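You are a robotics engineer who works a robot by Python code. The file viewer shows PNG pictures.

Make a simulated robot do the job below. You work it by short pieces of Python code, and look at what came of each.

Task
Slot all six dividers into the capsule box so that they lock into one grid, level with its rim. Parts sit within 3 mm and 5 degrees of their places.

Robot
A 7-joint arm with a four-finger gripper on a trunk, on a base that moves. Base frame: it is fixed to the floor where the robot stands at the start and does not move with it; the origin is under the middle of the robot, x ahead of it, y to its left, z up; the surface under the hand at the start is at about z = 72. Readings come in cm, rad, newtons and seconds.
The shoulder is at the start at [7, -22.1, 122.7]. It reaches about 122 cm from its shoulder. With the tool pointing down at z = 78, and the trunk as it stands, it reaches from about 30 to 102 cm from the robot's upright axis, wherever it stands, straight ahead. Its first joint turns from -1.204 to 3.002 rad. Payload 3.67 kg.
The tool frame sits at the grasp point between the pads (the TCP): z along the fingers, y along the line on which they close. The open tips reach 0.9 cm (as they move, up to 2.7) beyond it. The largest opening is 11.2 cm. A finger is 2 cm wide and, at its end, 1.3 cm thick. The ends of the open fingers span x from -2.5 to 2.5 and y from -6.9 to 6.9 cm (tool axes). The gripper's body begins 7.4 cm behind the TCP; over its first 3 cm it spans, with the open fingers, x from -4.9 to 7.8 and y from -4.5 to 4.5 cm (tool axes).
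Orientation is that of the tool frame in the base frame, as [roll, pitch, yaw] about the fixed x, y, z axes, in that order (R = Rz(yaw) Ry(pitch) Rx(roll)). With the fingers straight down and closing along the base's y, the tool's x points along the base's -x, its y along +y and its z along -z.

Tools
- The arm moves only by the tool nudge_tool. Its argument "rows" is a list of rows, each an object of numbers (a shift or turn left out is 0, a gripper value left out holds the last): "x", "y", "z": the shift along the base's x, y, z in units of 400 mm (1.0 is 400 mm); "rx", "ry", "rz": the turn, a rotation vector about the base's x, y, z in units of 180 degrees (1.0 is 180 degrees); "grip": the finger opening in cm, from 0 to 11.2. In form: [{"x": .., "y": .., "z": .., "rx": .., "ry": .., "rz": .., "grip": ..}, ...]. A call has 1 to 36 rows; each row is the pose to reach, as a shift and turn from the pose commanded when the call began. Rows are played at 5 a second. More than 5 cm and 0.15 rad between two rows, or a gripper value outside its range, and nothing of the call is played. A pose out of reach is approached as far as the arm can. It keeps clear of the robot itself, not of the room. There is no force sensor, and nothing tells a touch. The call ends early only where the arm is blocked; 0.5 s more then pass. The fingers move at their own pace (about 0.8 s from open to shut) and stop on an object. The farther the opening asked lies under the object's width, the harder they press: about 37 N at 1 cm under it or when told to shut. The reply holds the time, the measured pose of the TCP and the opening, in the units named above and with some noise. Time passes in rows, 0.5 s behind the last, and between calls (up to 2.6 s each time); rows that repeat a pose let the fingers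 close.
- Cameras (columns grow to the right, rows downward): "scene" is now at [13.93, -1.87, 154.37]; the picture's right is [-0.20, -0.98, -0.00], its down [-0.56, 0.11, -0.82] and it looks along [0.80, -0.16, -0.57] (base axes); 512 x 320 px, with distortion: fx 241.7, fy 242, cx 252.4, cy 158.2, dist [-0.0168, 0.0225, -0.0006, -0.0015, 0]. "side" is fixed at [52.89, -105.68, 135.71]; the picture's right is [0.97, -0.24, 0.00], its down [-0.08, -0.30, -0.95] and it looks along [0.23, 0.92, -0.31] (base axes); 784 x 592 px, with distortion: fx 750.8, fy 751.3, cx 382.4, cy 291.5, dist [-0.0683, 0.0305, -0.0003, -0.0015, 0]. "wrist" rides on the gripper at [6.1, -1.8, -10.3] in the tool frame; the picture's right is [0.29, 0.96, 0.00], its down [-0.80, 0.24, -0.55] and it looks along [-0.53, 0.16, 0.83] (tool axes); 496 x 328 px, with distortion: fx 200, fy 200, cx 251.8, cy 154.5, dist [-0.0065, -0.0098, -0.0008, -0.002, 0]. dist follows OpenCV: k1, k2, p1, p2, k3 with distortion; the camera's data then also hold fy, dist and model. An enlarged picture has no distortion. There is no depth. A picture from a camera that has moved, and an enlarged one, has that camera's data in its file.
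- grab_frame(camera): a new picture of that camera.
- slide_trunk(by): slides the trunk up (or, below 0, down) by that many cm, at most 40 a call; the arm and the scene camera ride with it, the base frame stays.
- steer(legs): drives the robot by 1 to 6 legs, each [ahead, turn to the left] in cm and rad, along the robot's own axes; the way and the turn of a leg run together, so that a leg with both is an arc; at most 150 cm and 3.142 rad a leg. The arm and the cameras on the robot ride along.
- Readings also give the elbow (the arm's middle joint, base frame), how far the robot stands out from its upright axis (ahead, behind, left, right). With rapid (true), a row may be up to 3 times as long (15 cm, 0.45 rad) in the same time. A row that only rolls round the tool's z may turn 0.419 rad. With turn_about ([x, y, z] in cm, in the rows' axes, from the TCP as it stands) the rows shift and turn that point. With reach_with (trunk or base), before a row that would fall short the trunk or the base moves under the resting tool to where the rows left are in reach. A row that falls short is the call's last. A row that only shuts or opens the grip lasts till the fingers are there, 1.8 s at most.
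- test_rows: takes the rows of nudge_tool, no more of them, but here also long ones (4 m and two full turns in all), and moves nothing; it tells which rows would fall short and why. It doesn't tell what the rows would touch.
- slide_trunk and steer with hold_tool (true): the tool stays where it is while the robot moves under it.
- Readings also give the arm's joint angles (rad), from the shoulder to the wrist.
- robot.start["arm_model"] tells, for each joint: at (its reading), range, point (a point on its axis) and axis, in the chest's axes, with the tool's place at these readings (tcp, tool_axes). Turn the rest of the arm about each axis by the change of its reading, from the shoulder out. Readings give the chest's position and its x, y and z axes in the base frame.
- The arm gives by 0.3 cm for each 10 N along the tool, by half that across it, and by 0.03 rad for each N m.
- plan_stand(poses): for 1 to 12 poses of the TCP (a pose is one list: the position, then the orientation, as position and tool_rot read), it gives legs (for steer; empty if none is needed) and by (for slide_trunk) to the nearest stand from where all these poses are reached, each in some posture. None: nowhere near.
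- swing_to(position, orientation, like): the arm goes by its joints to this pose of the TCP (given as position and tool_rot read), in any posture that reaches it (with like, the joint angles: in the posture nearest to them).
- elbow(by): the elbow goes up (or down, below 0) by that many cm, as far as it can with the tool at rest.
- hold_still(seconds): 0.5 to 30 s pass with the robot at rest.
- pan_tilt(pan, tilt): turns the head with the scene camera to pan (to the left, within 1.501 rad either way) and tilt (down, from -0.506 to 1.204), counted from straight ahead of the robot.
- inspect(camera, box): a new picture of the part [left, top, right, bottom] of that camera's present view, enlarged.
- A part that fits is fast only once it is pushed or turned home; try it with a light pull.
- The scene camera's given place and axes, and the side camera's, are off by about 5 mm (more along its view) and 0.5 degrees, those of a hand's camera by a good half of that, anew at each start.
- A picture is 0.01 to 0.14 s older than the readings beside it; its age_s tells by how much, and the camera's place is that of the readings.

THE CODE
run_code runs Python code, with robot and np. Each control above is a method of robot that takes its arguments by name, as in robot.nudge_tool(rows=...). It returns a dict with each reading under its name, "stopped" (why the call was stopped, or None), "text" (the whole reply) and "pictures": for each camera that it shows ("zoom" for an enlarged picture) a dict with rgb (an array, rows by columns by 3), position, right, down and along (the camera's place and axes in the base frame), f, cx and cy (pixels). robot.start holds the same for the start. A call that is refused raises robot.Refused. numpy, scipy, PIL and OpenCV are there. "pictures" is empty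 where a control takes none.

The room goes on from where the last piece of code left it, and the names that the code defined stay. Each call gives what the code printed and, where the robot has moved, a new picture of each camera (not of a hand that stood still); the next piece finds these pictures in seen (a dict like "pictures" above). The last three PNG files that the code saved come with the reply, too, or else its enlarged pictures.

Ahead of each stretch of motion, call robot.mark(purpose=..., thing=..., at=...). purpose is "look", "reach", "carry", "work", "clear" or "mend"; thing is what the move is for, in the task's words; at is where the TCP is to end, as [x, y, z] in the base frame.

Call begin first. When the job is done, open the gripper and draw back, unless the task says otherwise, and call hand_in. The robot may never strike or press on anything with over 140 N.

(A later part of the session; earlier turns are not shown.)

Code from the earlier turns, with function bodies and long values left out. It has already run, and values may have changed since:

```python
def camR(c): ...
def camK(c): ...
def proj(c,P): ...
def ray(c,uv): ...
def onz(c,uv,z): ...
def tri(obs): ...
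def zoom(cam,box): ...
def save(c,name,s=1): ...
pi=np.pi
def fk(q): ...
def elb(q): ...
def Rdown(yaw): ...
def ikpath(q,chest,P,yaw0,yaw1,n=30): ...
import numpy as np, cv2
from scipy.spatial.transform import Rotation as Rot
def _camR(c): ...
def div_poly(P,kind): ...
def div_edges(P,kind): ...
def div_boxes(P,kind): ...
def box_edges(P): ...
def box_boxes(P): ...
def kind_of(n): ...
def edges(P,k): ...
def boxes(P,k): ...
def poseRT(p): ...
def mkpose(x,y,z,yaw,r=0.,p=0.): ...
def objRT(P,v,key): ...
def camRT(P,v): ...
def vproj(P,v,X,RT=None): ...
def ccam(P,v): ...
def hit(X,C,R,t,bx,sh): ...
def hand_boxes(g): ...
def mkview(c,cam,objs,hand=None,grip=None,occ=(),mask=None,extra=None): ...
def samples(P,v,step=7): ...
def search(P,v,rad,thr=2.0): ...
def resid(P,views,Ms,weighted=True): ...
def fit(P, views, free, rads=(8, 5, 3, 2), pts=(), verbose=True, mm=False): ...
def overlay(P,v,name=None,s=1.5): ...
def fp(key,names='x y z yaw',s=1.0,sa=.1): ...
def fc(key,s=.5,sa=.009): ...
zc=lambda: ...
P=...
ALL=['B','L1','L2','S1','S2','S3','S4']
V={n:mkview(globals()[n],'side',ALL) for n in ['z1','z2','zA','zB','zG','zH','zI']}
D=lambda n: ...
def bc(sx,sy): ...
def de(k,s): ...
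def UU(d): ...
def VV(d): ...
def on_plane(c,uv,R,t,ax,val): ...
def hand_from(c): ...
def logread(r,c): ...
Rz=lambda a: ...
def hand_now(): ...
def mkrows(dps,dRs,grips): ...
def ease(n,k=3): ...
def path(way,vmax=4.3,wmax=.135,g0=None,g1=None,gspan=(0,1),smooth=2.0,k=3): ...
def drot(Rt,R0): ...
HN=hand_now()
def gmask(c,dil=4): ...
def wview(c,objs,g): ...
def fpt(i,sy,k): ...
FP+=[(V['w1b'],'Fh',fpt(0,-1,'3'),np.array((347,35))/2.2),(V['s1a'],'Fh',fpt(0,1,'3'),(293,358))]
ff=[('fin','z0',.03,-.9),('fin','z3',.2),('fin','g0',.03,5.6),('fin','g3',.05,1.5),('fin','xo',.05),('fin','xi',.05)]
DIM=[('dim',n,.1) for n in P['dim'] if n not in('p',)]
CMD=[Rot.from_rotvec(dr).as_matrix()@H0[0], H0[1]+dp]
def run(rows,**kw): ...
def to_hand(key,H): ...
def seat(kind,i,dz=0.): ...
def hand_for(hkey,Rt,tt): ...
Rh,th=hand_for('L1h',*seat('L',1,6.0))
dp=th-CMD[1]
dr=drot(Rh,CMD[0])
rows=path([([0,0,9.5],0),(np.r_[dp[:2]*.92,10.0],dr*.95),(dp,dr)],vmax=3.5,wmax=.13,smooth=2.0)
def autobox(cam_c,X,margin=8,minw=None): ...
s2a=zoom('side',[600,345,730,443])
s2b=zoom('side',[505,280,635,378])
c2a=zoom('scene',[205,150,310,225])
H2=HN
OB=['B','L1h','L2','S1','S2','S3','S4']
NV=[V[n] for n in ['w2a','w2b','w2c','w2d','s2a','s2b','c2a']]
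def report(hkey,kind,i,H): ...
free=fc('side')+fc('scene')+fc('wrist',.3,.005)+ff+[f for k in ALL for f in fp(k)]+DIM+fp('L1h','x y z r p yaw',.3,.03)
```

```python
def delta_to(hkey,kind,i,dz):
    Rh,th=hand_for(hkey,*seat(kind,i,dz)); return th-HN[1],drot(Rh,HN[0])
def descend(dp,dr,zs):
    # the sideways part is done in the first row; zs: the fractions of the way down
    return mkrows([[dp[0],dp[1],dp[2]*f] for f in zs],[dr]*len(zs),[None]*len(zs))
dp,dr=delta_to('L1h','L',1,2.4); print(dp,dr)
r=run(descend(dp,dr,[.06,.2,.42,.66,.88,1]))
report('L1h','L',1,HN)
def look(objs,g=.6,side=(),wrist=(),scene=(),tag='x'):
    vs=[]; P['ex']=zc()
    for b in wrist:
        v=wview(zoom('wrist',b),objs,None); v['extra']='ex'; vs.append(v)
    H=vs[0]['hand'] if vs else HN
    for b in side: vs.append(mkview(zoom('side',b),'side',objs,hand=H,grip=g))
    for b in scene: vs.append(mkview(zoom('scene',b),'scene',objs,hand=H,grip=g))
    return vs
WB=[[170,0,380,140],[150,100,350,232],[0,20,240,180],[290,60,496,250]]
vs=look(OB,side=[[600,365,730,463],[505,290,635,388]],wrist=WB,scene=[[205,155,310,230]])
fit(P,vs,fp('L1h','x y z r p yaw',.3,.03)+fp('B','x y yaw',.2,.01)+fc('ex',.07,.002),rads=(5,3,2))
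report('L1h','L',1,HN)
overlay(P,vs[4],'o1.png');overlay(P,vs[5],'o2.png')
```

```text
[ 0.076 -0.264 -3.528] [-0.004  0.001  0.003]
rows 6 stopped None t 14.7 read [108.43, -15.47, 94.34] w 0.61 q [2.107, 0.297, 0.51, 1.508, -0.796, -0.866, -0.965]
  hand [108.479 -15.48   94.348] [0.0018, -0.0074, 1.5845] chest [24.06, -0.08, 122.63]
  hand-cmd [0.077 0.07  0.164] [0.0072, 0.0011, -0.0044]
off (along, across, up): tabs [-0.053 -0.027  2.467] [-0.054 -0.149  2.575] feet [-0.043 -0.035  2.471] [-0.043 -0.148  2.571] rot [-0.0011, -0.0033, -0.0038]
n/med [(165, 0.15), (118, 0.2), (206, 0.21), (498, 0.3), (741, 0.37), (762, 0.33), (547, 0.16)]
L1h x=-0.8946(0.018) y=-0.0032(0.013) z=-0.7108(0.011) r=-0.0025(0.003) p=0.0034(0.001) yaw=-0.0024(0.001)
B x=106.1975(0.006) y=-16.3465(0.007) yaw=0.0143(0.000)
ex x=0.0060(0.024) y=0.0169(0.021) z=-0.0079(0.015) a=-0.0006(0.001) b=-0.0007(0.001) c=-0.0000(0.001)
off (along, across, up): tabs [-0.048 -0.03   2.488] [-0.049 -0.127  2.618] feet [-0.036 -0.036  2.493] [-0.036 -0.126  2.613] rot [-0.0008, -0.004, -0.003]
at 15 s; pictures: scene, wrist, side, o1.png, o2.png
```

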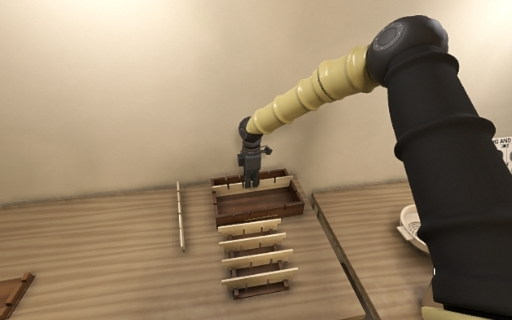

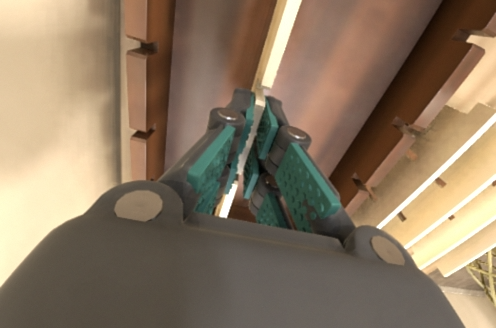

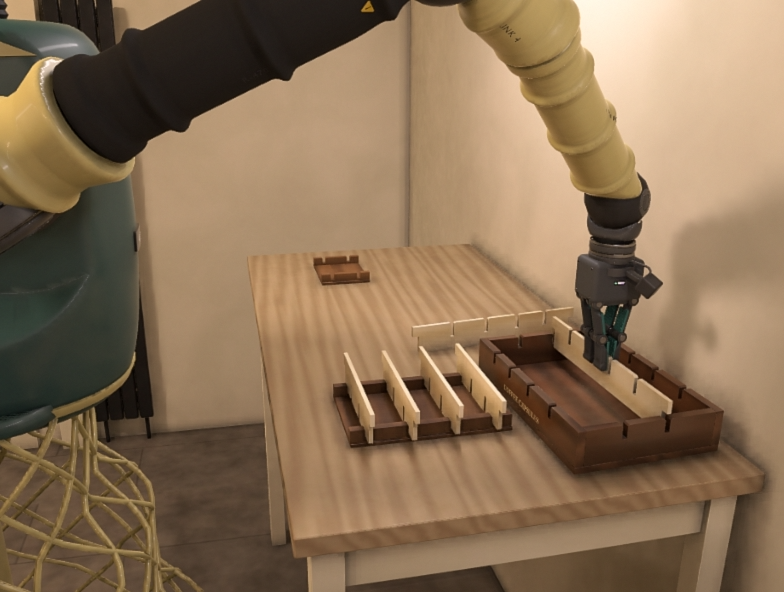

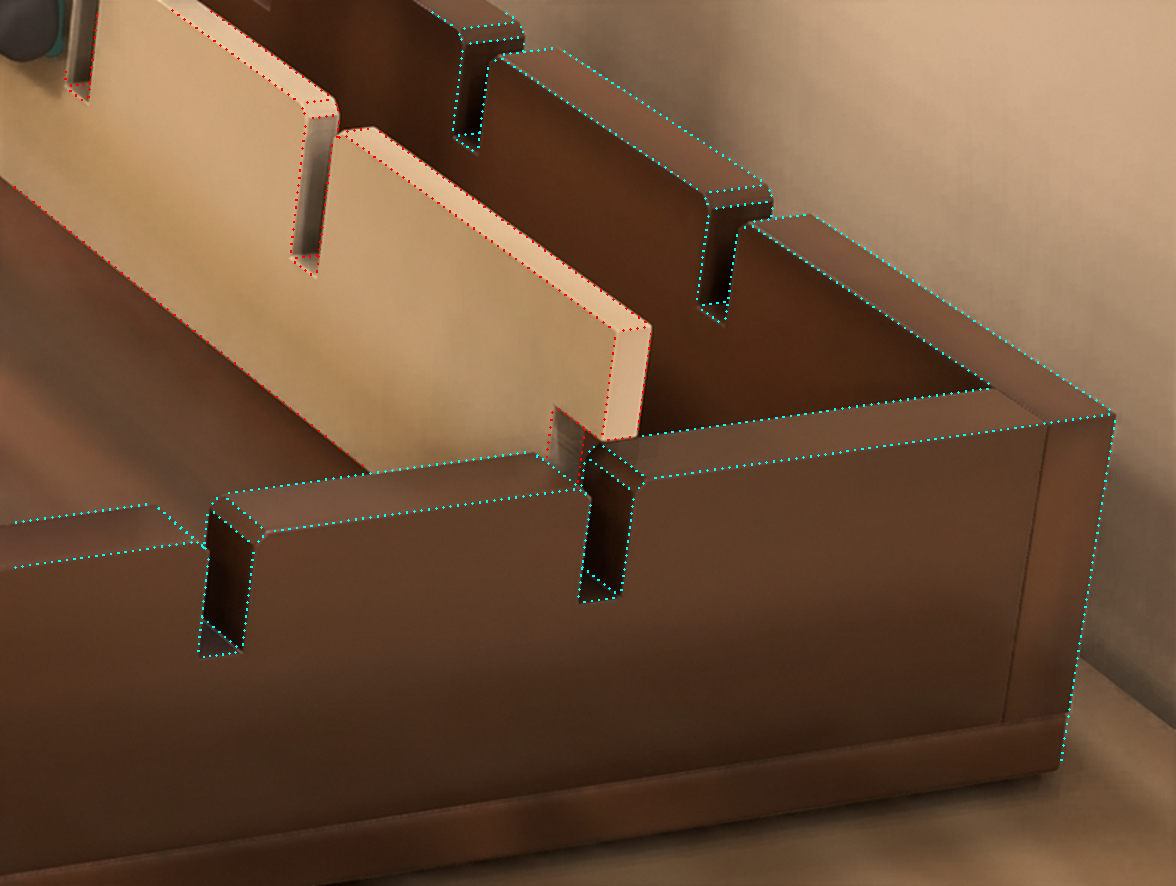

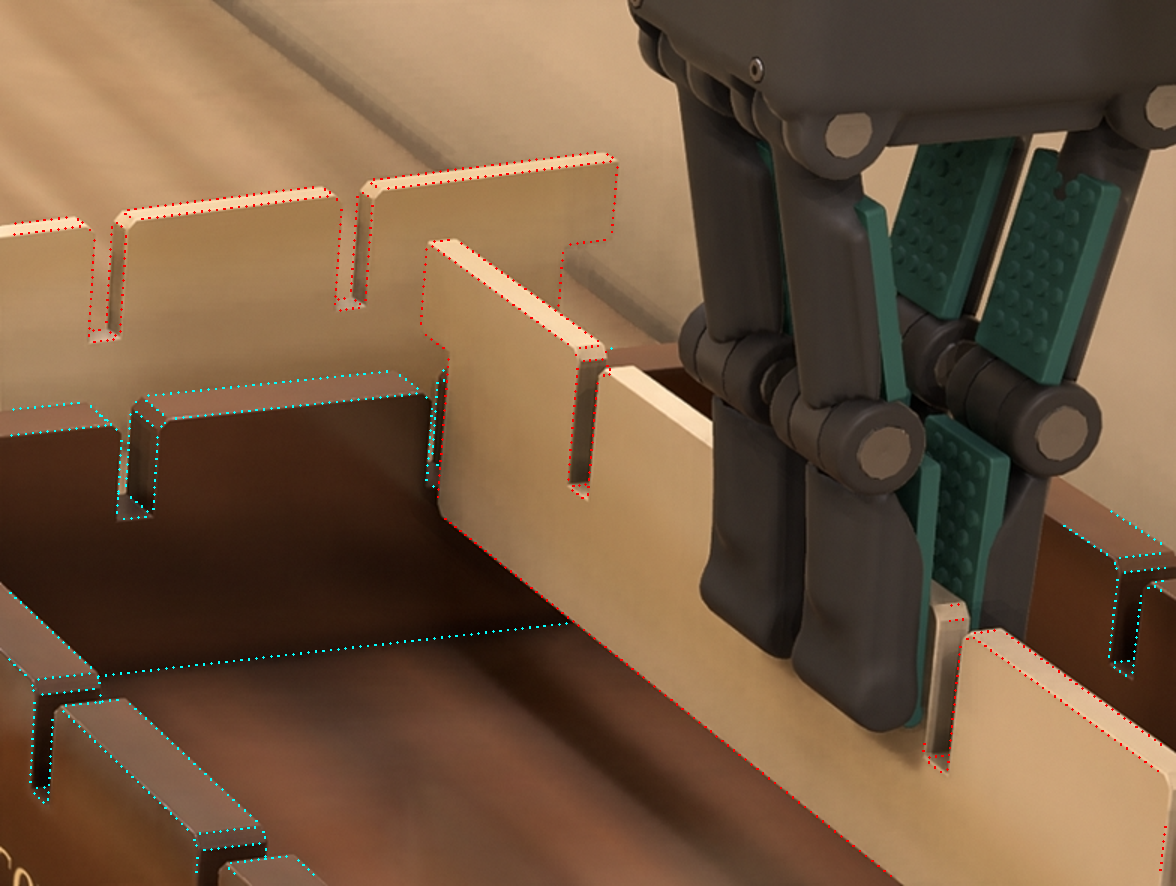

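```python
dp,dr=delta_to('L1h','L',1,0.0); print(dp,dr)
r=run(descend(dp,dr,[.08,.25,.45,.68,.88,1]))
report('L1h','L',1,HN)
vs=look(OB,side=[[600,365,730,463],[505,290,635,388]],wrist=WB,scene=[[205,155,310,230]])
fit(P,vs,fp('L1h','x y z r p yaw',.3,.03)+fp('B','x y yaw',.2,.01)+fc('ex',.07,.002),rads=(5,3,2))
report('L1h','L',1,HN)
save(vs[4]['c'],'o1.png');save(vs[5]['c'],'o2.png')
```

```text
[-0.08   0.057 -2.557] [-0.004  0.001  0.003]
rows 6 stopped None t 16.1 read [108.25, -15.35, 91.83] w 0.61 q [2.077, 0.284, 0.497, 1.501, -0.803, -0.838, -0.96]
  hand [108.431 -15.362  91.934] [0.0038, -0.0061, 1.584] chest [24.03, -0.07, 122.63]
  hand-cmd [0.11  0.131 0.306] [0.0099, 0.0024, -0.0079]
off (along, across, up): tabs [0.067 0.03  0.096] [ 0.066 -0.084  0.184] feet [0.075 0.03  0.099] [ 0.075 -0.075  0.181] rot [0.0013, -0.0027, -0.0035]
n/med [(121, 0.07), (91, 0.42), (221, 0.36), (404, 0.36), (778, 0.33), (691, 0.3), (556, 0.16)]
L1h x=-0.9416(0.019) y=0.0530(0.013) z=-0.7872(0.012) r=0.0003(0.003) p=0.0079(0.001) yaw=-0.0005(0.001)
B x=106.1996(0.006) y=-16.3487(0.007) yaw=0.0141(0.000)
ex x=0.0643(0.024) y=-0.0185(0.020) z=0.0746(0.014) a=-0.0022(0.001) b=-0.0015(0.001) c=0.0002(0.001)
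off (along, across, up): tabs [0.015 0.06  0.092] [0.015 0.013 0.035] feet [0.009 0.071 0.09 ] [0.009 0.028 0.037] rot [0.0041, 0.0018, -0.0014]
at 16 s; pictures: scene, wrist, side, o1.png, o2.png
```

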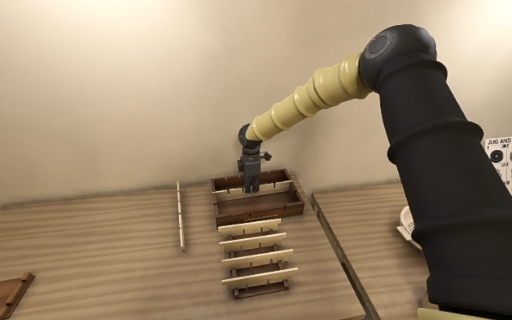

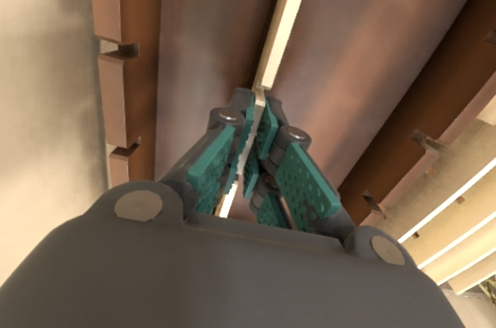

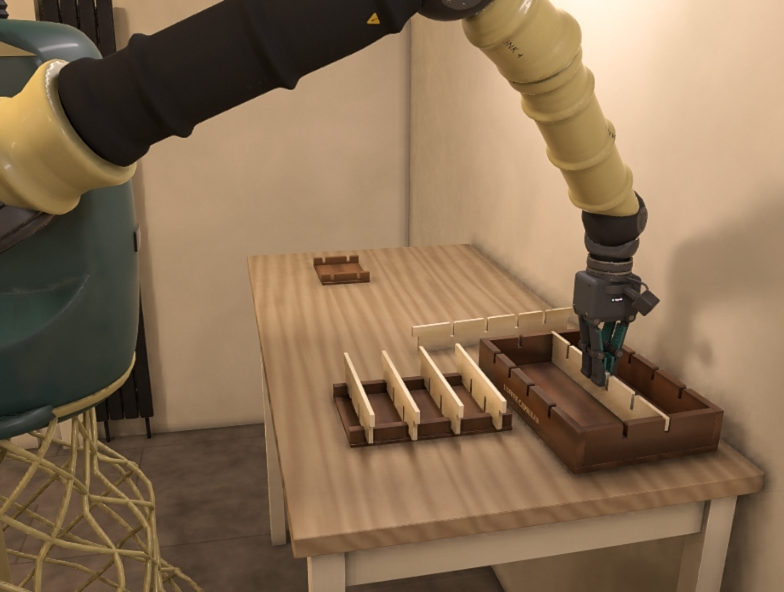

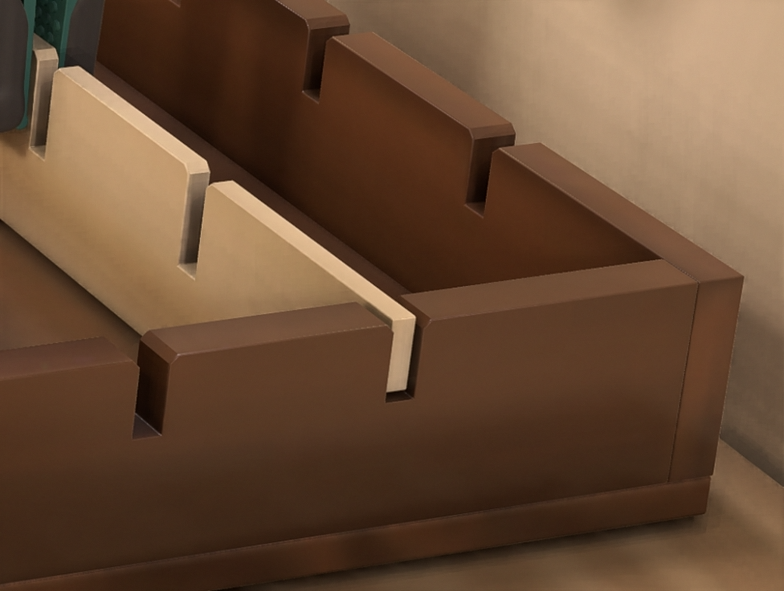

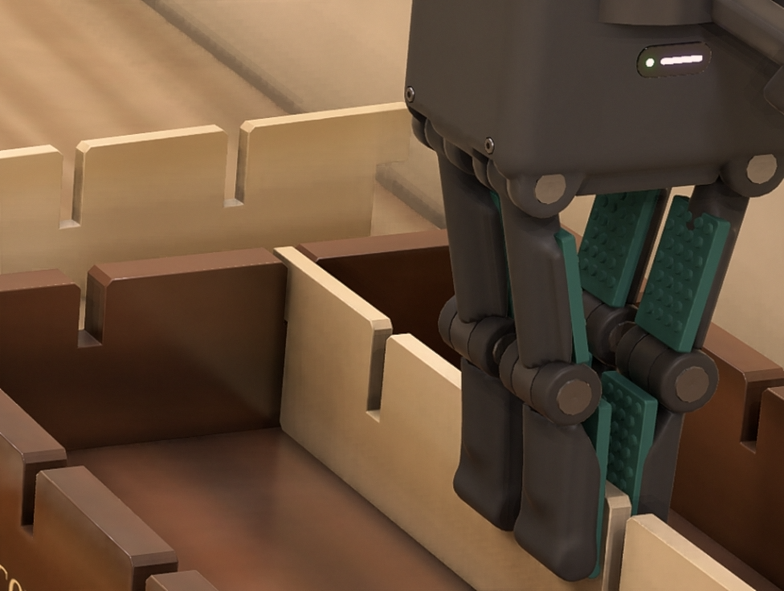

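```python
def set_seated(key,kind,i):
    R,t=seat(kind,i); P[key]=mkpose(t[0],t[1],t[2],Rot.from_matrix(R).as_euler('xyz')[2])
set_seated('La','L',1)
robot.mark(purpose='clear',thing='first long divider',at=(HN[1]+[0,0,6]).tolist())
r=run([dict(grip=3.0)])
R2,t2=poseRT(P['L2']); tgt=t2+R2@np.array([1.0,0,0.75]); dp=tgt-CMD[1]; dr=drot(R2,CMD[0])
rows=path([([0,0,6.5],0),(np.r_[dp[:2],dp[2]+7.0],dr),(dp,dr)],vmax=3.5,wmax=.135,smooth=2.2)
print(robot.test_rows(rows=rows)['text']); print(np.array([[r_[k] for k in ('x','y','z','rz')] for r_ in rows])*[40,40,40,180])
robot.mark(purpose='reach',thing='second long divider',at=tgt.tolist())
r=run(rows)
print('err',(HN[1]-tgt)@R2,drot(HN[0],R2))
OB=['B','La','L2','S1','S2','S3','S4']
vs=look(OB,g=3,side=[[600,365,730,463],[505,290,635,388],[405,280,535,378]],wrist=WB,scene=[[205,155,310,230]])
fit(P,vs,fp('La','x y z r p yaw',.2,.02)+fp('L2','x y yaw',.2,.01)+fp('B','x y yaw',.2,.01)+fc('ex',.07,.002),rads=(5,3,2))
print(seat('L',1)[1])
save(vs[4]['c'],'o1.png');overlay(P,vs[0],'o2.png')
```

```text
rows 1 stopped None t 17.1 read [108.13, -15.29, 91.69] w 2.98 q [2.073, 0.29, 0.506, 1.504, -0.819, -0.843, -0.953]
  hand [108.334 -15.259  91.842] [0.0035, -0.0009, 1.5908] chest [24.03, -0.08, 122.61]
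  hand-cmd [0.012 0.234 0.214] [0.0047, 0.002, -0.001]
every row is in reach
[[  0.      0.      0.697   0.   ]
 [  0.      0.      2.555   0.   ]
 [ -0.019   0.127   5.392  -0.397]
 [ -0.268   1.809   6.461  -5.653]
 [ -0.633   4.272   6.408 -13.352]
 [ -0.998   6.735   6.354 -21.051]
 [ -1.363   9.199   6.301 -28.751]
 [ -1.728  11.662   6.248 -36.45 ]
 [ -2.093  14.126   6.195 -44.149]
 [ -2.458  16.589   6.142 -51.848]
 [ -2.823  19.052   6.088 -59.547]
 [ -3.188  21.516   6.035 -67.246]
 [ -3.553  23.979   5.982 -74.945]
 [ -3.915  26.425   5.904 -82.59 ]
 [ -4.095  27.638   4.11  -86.382]
 [ -4.097  27.651   1.225 -86.423]
 [ -4.097  27.651  -0.517 -86.423]
 [ -4.097  27.651  -1.097 -86.423]]
rows 18 stopped None t 21.2 read [104.1, 12.47, 90.49] w 2.98 q [2.114, -0.253, 0.396, 1.388, -0.318, -0.747, 0.572]
  hand [104.242  12.449  90.48 ] [-0.0026, 0.0008, 0.0835] chest [24.01, -0.05, 122.6]
  hand-cmd [ 0.018  0.29  -0.05 ] [-0.0027, 0.0006, -0.0]
err [ 0.042  0.288 -0.05 ] [-0.003  0.001 -0.   ]
n/med [(165, 0.14), (183, 0.16), (161, 0.3), (51, 0.2), (796, 0.31), (906, 0.31), (810, 0.24), (471, 0.21)]
La x=108.3573(0.018) y=-16.3268(0.027) z=91.0999(0.015) r=-0.0076(0.008) p=-0.0003(0.001) yaw=1.5853(0.001)
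L2 x=103.2256(0.011) y=12.0550(0.015) yaw=0.0824(0.001)
B x=106.1972(0.005) y=-16.3475(0.007) yaw=0.0140(0.000)
ex x=0.1153(0.023) y=0.0271(0.027) z=-0.1014(0.026) a=0.0001(0.002) b=-0.0003(0.001) c=-0.0006(0.001)
[108.414 -16.316  91.078]
at 21 s; pictures: scene, wrist, side, o1.png, o2.png
```

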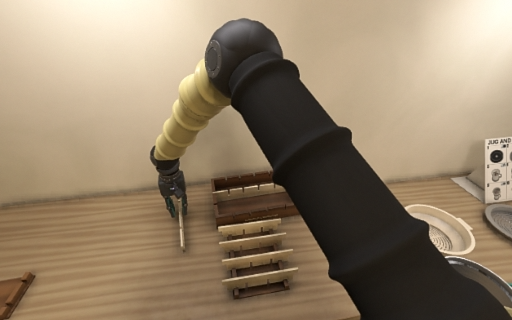

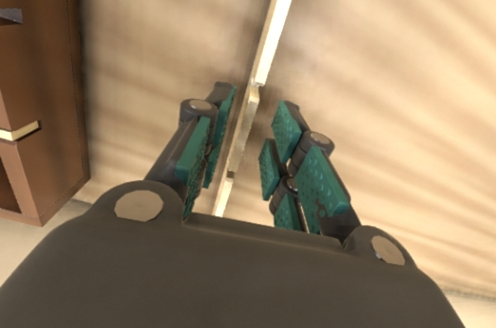

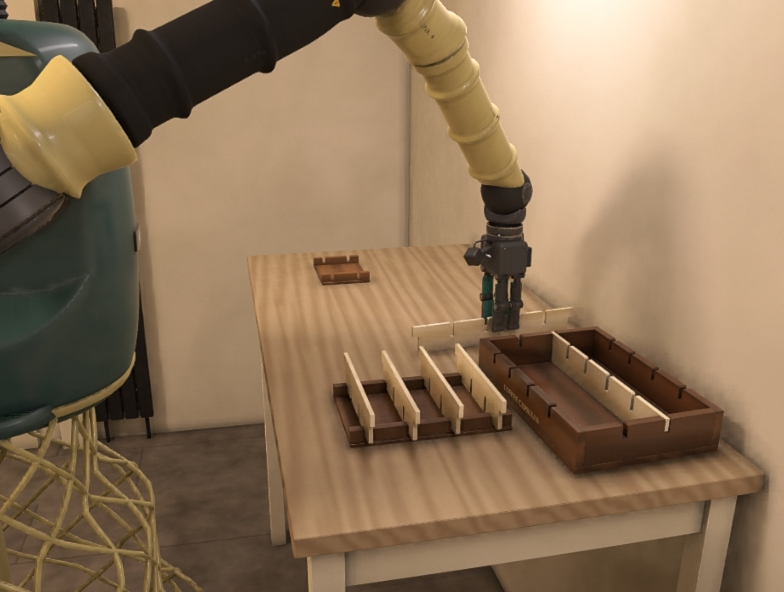

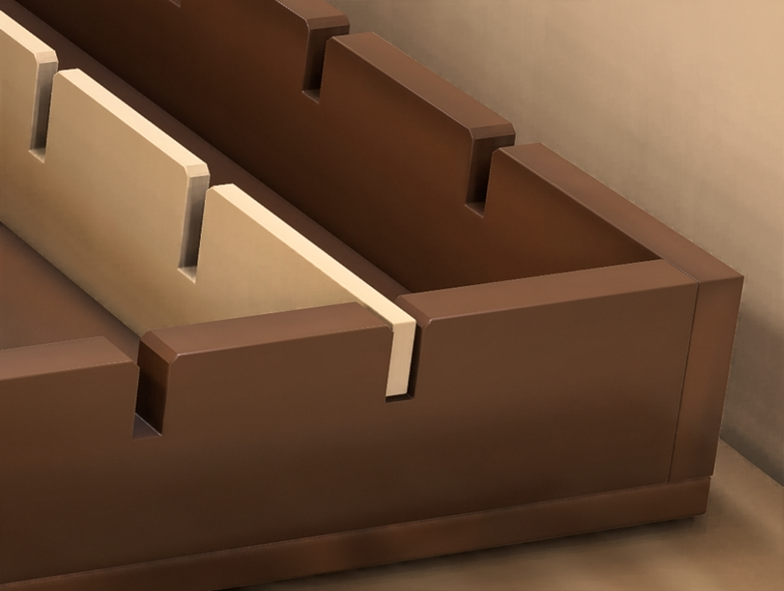

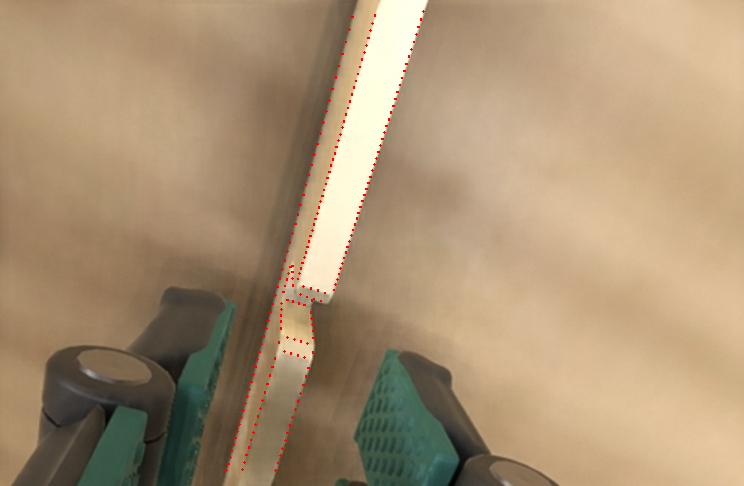

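```python
def true_hand(v):
    v0=dict(v); v0['extra']=None; R0,t0=camRT(P,v0); R1,t1=camRT(P,v); Dm=R1.T@R0
    return Dm@v['hand'][0], t1+Dm@(v['hand'][1]-t0)
Ht=true_hand(vs[0]); R2,t2=poseRT(P['L2']); e=(Ht[1]-t2)@R2; print(e)
dp=R2@np.array([0,-e[1],0])
r=run(mkrows([dp,dp,dp],[np.zeros(3)]*3,[2.2,1.6,0.0]))
vs=look(OB,g=.6,side=[[405,280,535,378],[480,280,610,378]],wrist=WB[:3])
fit(P,vs,fp('L2','x y z r p yaw',.2,.02)+fc('ex',.07,.002),rads=(6,3,2))
P['L2h']=to_hand('L2',true_hand(vs[0])); print(P['L2h'])
```

```text
[0.981 0.414 0.8  ]
rows 3 stopped None t 22.2 read [104.29, 12.01, 90.51] w 0.58 q [2.115, -0.246, 0.394, 1.393, -0.319, -0.745, 0.567]
  hand [104.23   12.052  90.64 ] [-0.0023, 0.001, 0.0834] chest [24.03, -0.03, 122.6]
  hand-cmd [-0.028  0.306  0.11 ] [-0.0024, 0.0008, -0.0]
n/med [(117, 0.11), (38, 0.22), (126, 0.42), (808, 0.25), (851, 0.29)]
L2 x=103.2704(0.017) y=11.9266(0.039) z=89.7848(0.017) r=0.0130(0.004) p=0.0002(0.001) yaw=0.0807(0.002)
ex x=-0.0145(0.037) y=0.0310(0.031) z=0.0290(0.031) a=-0.0000(0.002) b=-0.0006(0.002) c=-0.0002(0.002)
{'x': np.float64(-1.00803137211947), 'y': np.float64(-0.047778333420948345), 'z': np.float64(-0.849157745836691), 'r': np.float64(0.014807200686834006), 'p': np.float64(-0.0009574297087695527), 'yaw': np.float64(-0.00290179623409767)}
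at 22 s; pictures: scene, wrist, side, 098_zoom.png, 099_zoom.png, 100_zoom.png
```

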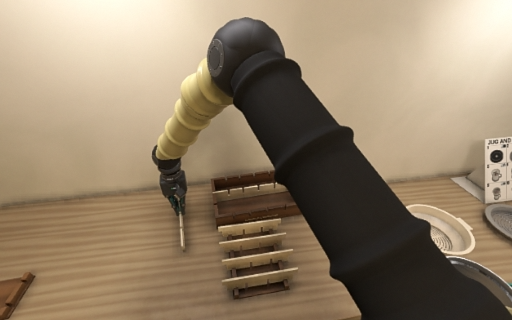

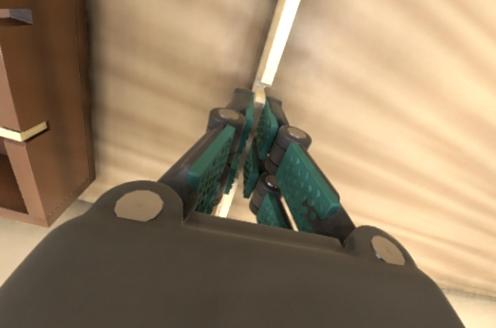

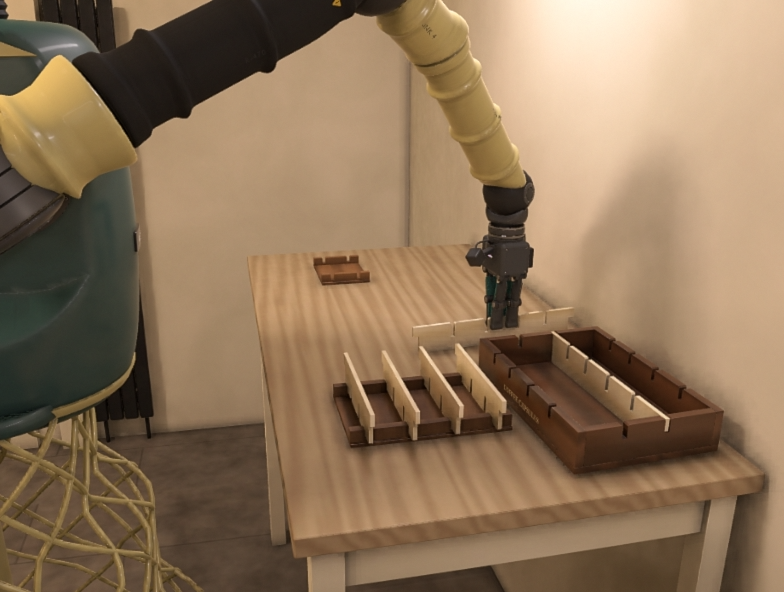

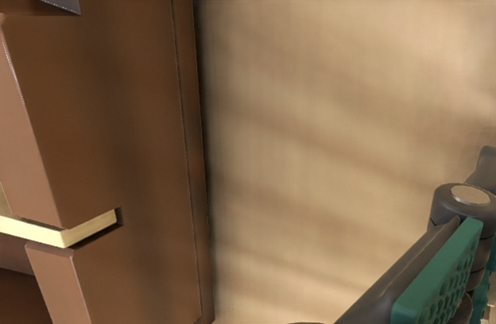

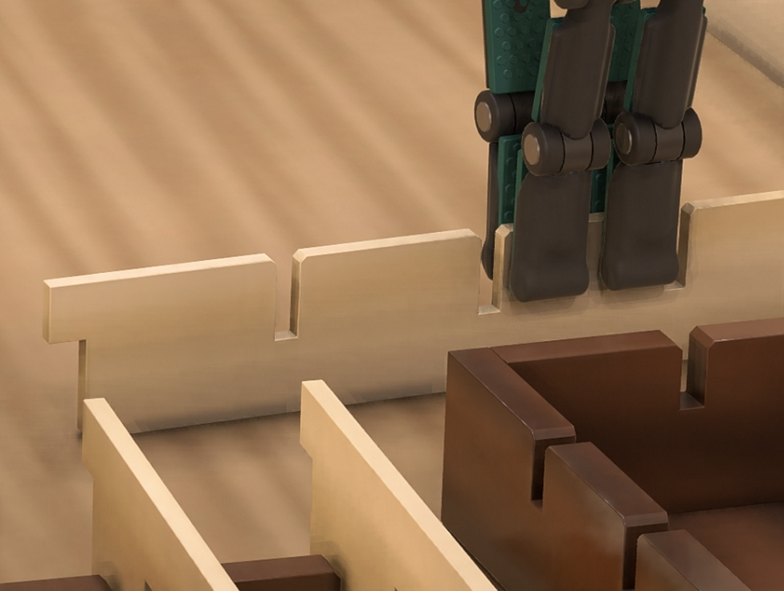

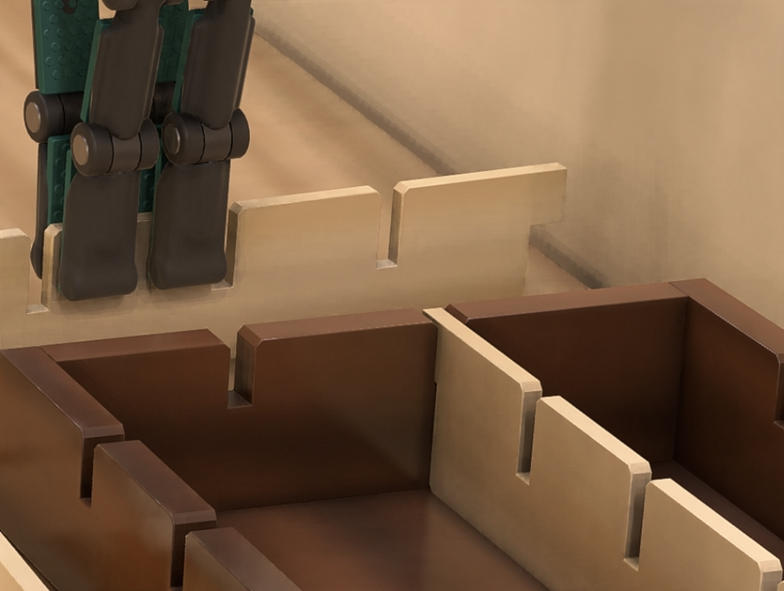

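```python
P['L2h'].update(y=0.,r=0.)
CMD[1]=HN[1].copy()
Rh,th=hand_for('L2h',*seat('L',0,5.8)); dp=th-CMD[1]; dr=drot(Rh,CMD[0]); print(th,dp,dr)
rows=path([([0,0,9.5],0),(np.r_[dp[:2]*.94,9.8],dr*.96),(dp,dr)],vmax=3.5,wmax=.13,smooth=2.0)
t=robot.test_rows(rows=rows)['text']; print(t); assert 'every row' in t
robot.mark(purpose='carry',thing='second long divider',at=(th-[0,0,5.8]).tolist())
r=run(rows)
OB=['B','La','L2h','S1','S2','S3','S4']
vs=look(OB,side=[[565,350,695,448],[475,285,605,383]],wrist=WB,scene=[[205,155,310,230]])
HF=lambda k:fp(k,'x y z r p yaw',.3,.03)+fp('B','x y yaw',.2,.01)+fc('ex',.07,.002)
fit(P,vs,HF('L2h'),rads=(8,5,3,2))
report('L2h','L',0,HN)
overlay(P,vs[4],'o1.png');overlay(P,vs[5],'o2.png')
```

```text
[102.19  -15.395  97.726] [ -2.04  -27.447   7.086] [-0.001  0.001  1.504]
every row is in reach
rows 18 stopped None t 26.3 read [102.03, -15.61, 97.66] w 0.58 q [2.213, 0.358, 0.52, 1.702, -0.883, -0.852, -0.848]
  hand [102.18  -15.711  97.746] [0.0005, 0.0009, 1.5882] chest [24.01, -0.1, 122.68]
  hand-cmd [-0.01  -0.317  0.02 ] [0.0001, 0.0005, 0.0005]
n/med [(452, 0.2), (213, 0.33), (318, 0.23), (529, 0.27), (955, 0.38), (667, 0.2), (582, 0.18)]
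L2h x=-0.9850(0.016) y=-0.0345(0.010) z=-0.8229(0.010) r=0.0044(0.002) p=0.0008(0.001) yaw=-0.0025(0.001)
B x=106.2055(0.005) y=-16.3491(0.007) yaw=0.0142(0.000)
ex x=-0.0144(0.018) y=0.0489(0.023) z=0.0105(0.012) a=-0.0011(0.001) b=-0.0004(0.001) c=0.0011(0.001)
off (along, across, up): tabs [-0.293 -0.014  5.872] [-0.294  0.007  5.82 ] feet [-0.299  0.003  5.87 ] [-0.299  0.022  5.822] rot [0.0049, 0.0016, 0.0006]
at 26 s; pictures: scene, wrist, side, o1.png, o2.png
```

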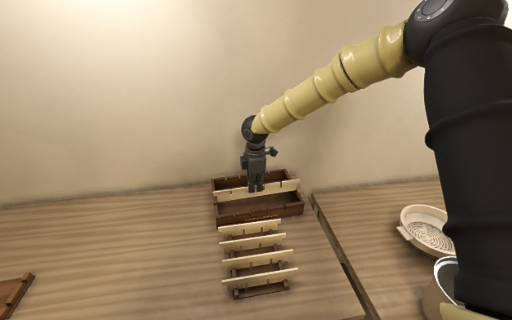

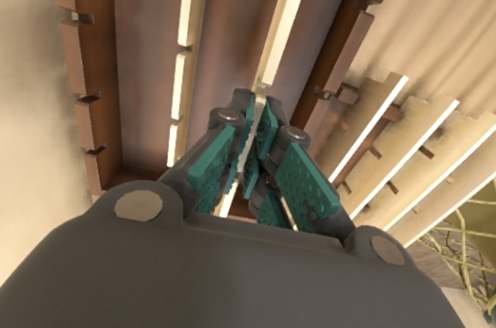

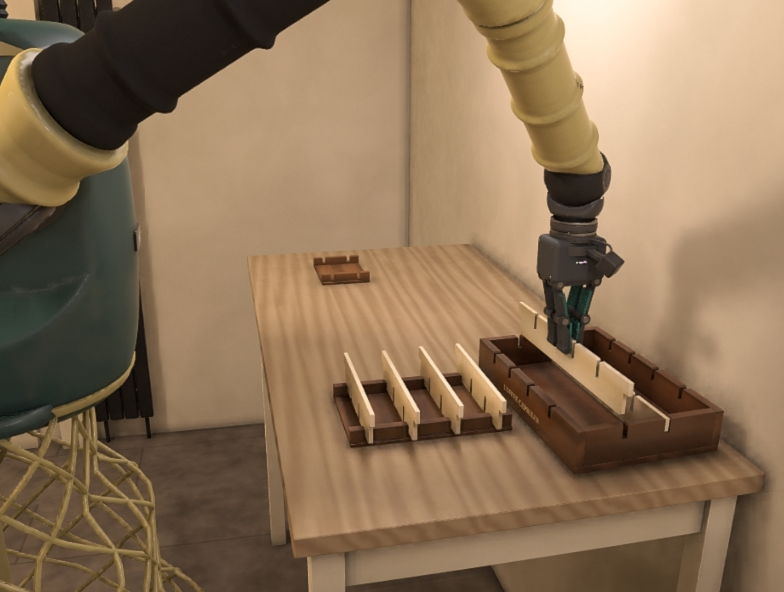

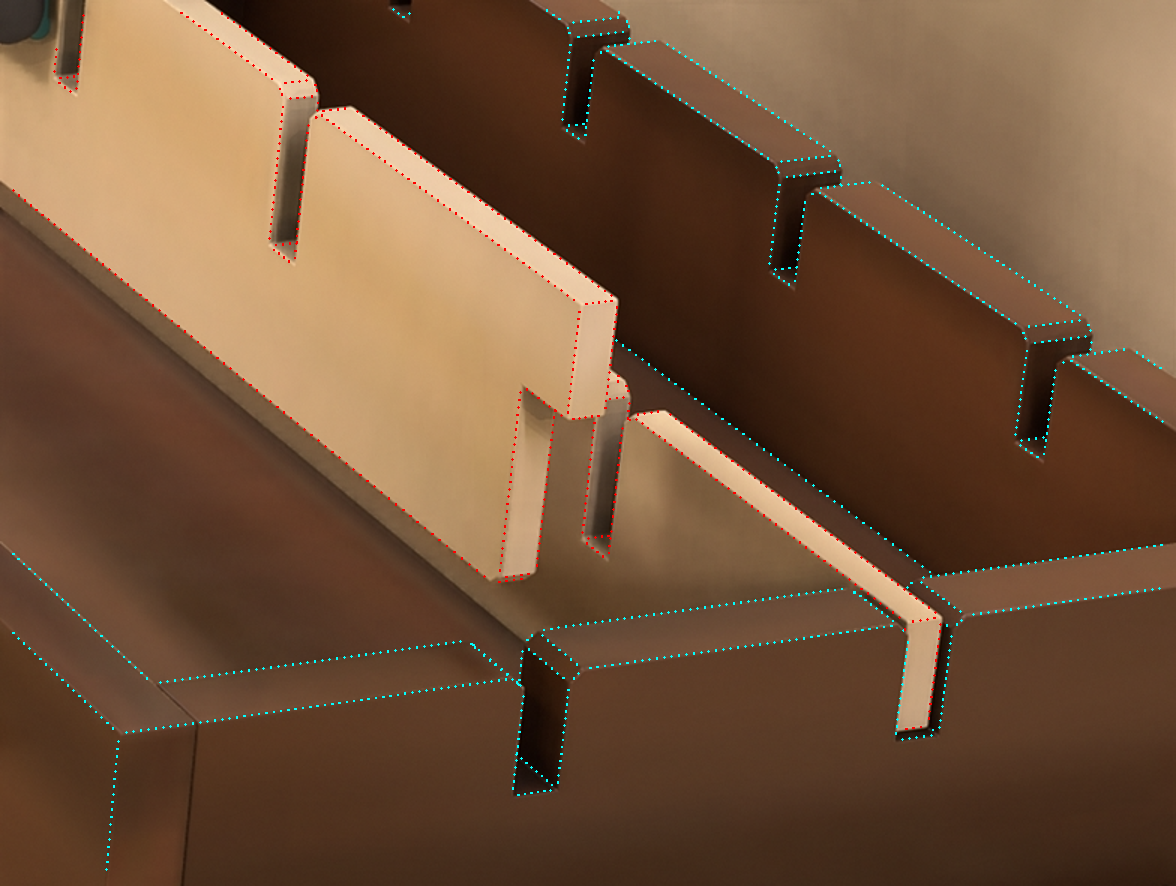

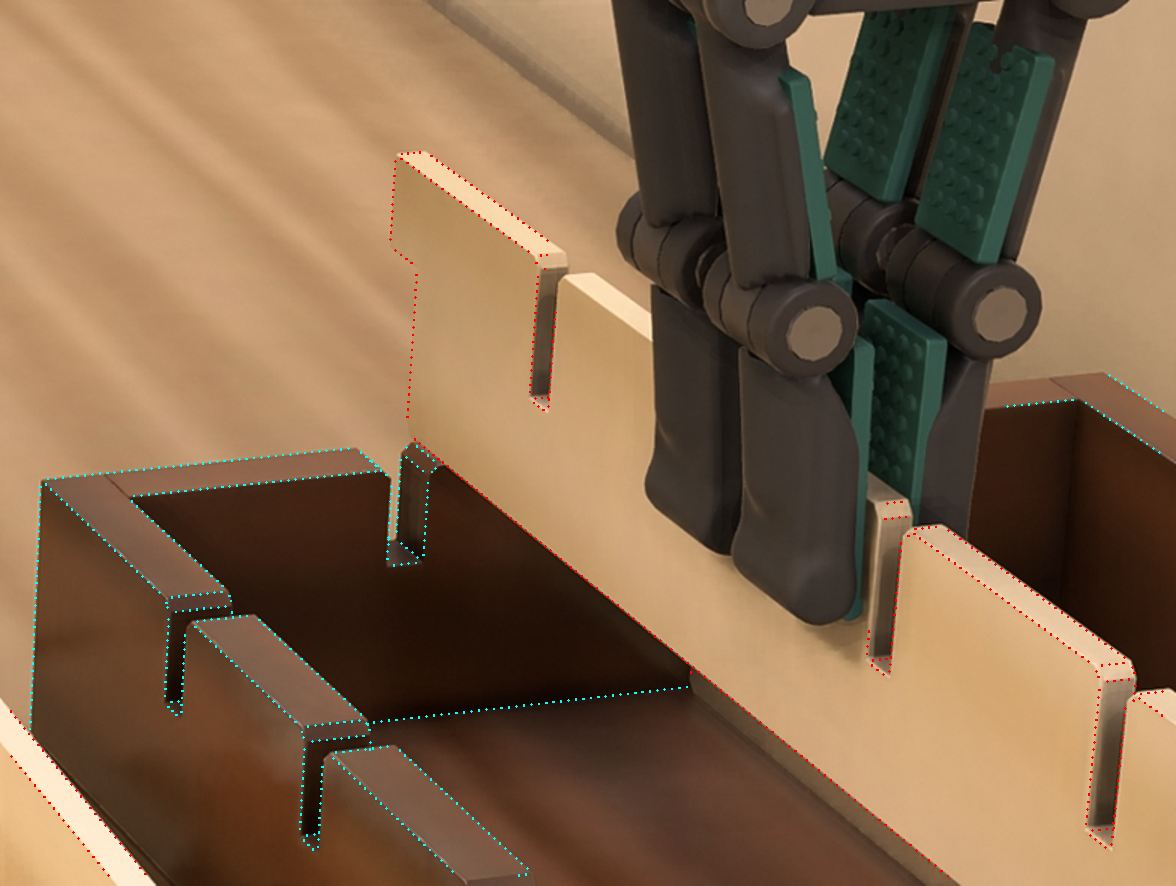

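```python
dp,dr=delta_to('L2h','L',0,4.0); print(dp,dr)
r=run(descend(dp,dr,[.08,.35,.72,1]))
vs=look(OB,side=[[565,355,695,453],[475,285,605,383]],wrist=WB,scene=[[205,155,310,230]])
fit(P,vs,HF('L2h'),rads=(5,3,2))
E=report('L2h','L',0,HN)
save(vs[4]['c'],'o1.png')
```

```text
[-0.019  0.289 -1.845] [ 0.002 -0.005 -0.001]
rows 4 stopped None t 27.3 read [102.02, -15.2, 95.75] w 0.58 q [2.183, 0.351, 0.522, 1.698, -0.902, -0.833, -0.831]
  hand [102.175 -15.203  95.815] [0.0027, -0.0001, 1.5888] chest [23.97, -0.05, 122.77]
  hand-cmd [ 0.004 -0.098 -0.066] [-0.0007, 0.0075, 0.0017]
n/med [(388, 0.21), (181, 0.34), (330, 0.28), (542, 0.27), (1120, 0.36), (677, 0.23), (620, 0.14)]
L2h x=-1.0659(0.016) y=-0.0658(0.009) z=-0.8487(0.010) r=0.0039(0.002) p=0.0005(0.001) yaw=-0.0035(0.001)
B x=106.2062(0.005) y=-16.3393(0.007) yaw=0.0143(0.000)
ex x=-0.0134(0.016) y=-0.0157(0.021) z=-0.0163(0.011) a=-0.0019(0.001) b=0.0005(0.001) c=0.0004(0.001)
off (along, across, up): tabs [ 0.127 -0.034  3.896] [ 0.127 -0.029  3.882] feet [ 0.126 -0.013  3.895] [ 0.126 -0.008  3.882] rot [0.0066, 0.0004, 0.0002]
at 27 s; pictures: scene, wrist, side, o1.png
```

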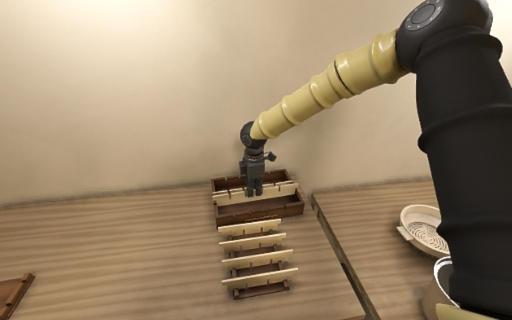

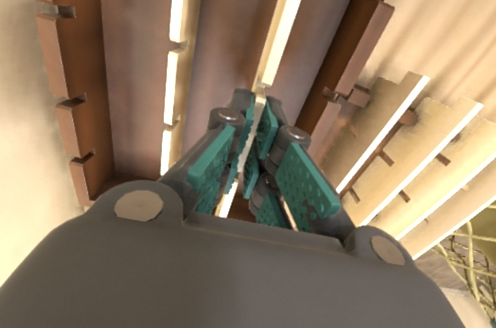

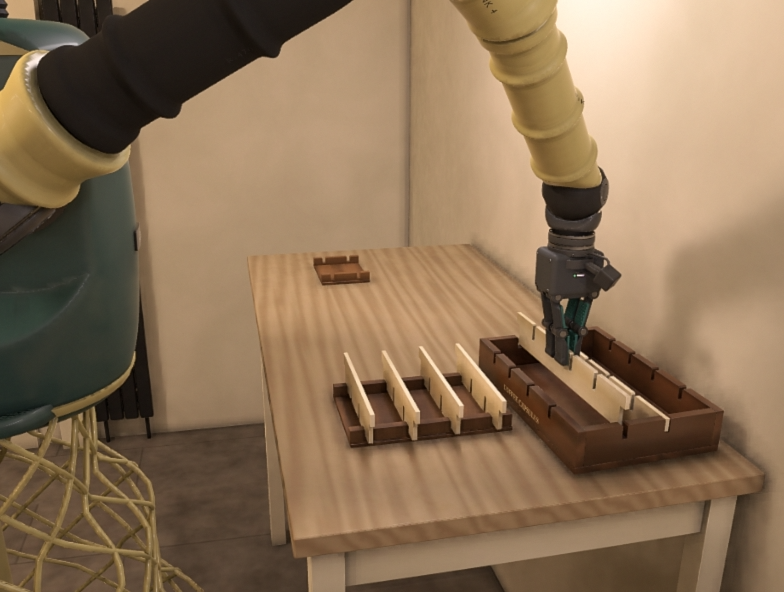

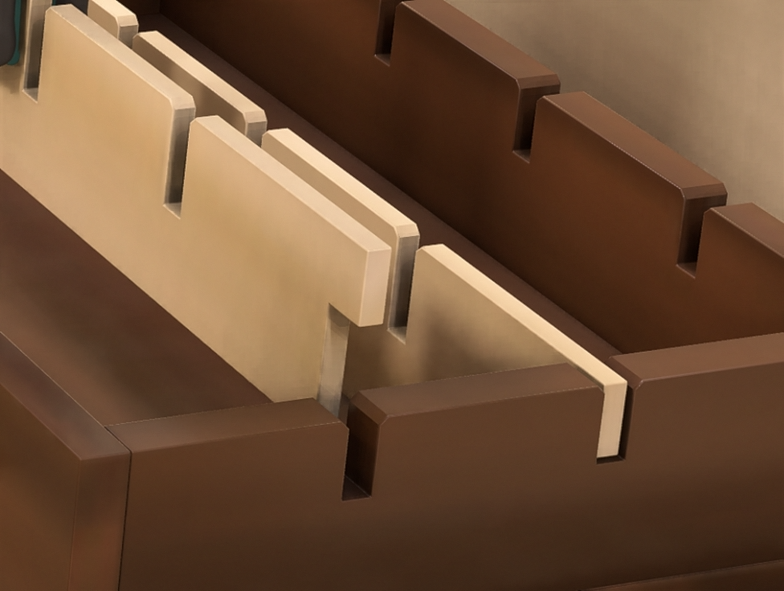

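```python
dp,dr=delta_to('L2h','L',0,0.0); dp[:2]*=.8; print(dp,dr)
r=run(descend(dp,dr*0,[.08,.26,.46,.64,.8,.93,1]))
vs=look(OB,side=[[565,365,695,463],[475,295,605,393]],wrist=WB,scene=[[205,155,310,230]])
fit(P,vs,HF('L2h'),rads=(5,3,2))
E=report('L2h','L',0,HN)
save(vs[4]['c'],'o1.png');save(vs[5]['c'],'o2.png')
```

```text
[-0.037 -0.103 -3.889] [ 0.001 -0.007 -0.   ]
rows 7 stopped None t 29.0 read [102.06, -15.39, 92.07] w 0.58 q [2.143, 0.335, 0.494, 1.698, -0.927, -0.764, -0.813]
  hand [102.082 -15.302  92.055] [-0.0117, -0.0026, 1.5871] chest [23.93, -0.01, 122.77]
  hand-cmd [-0.052 -0.093  0.062] [0.002, -0.0068, 0.0]
n/med [(250, 0.2), (144, 0.28), (317, 0.39), (466, 0.29), (1001, 0.37), (637, 0.2), (614, 0.17)]
L2h x=-1.1471(0.016) y=-0.0362(0.009) z=-0.7298(0.010) r=0.0024(0.003) p=0.0108(0.001) yaw=-0.0021(0.001)
B x=106.2035(0.005) y=-16.3452(0.007) yaw=0.0145(0.000)
ex x=0.0190(0.014) y=-0.0523(0.019) z=-0.1274(0.008) a=-0.0014(0.001) b=-0.0012(0.001) c=0.0003(0.001)
off (along, across, up): tabs [-0.056  0.059  0.377] [-0.057  0.046  0.114] feet [-0.082  0.029  0.368] [-0.083  0.017  0.123] rot [-0.0093, 0.0082, -0.0004]
at 29 s; pictures: scene, wrist, side, o1.png, o2.png
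```

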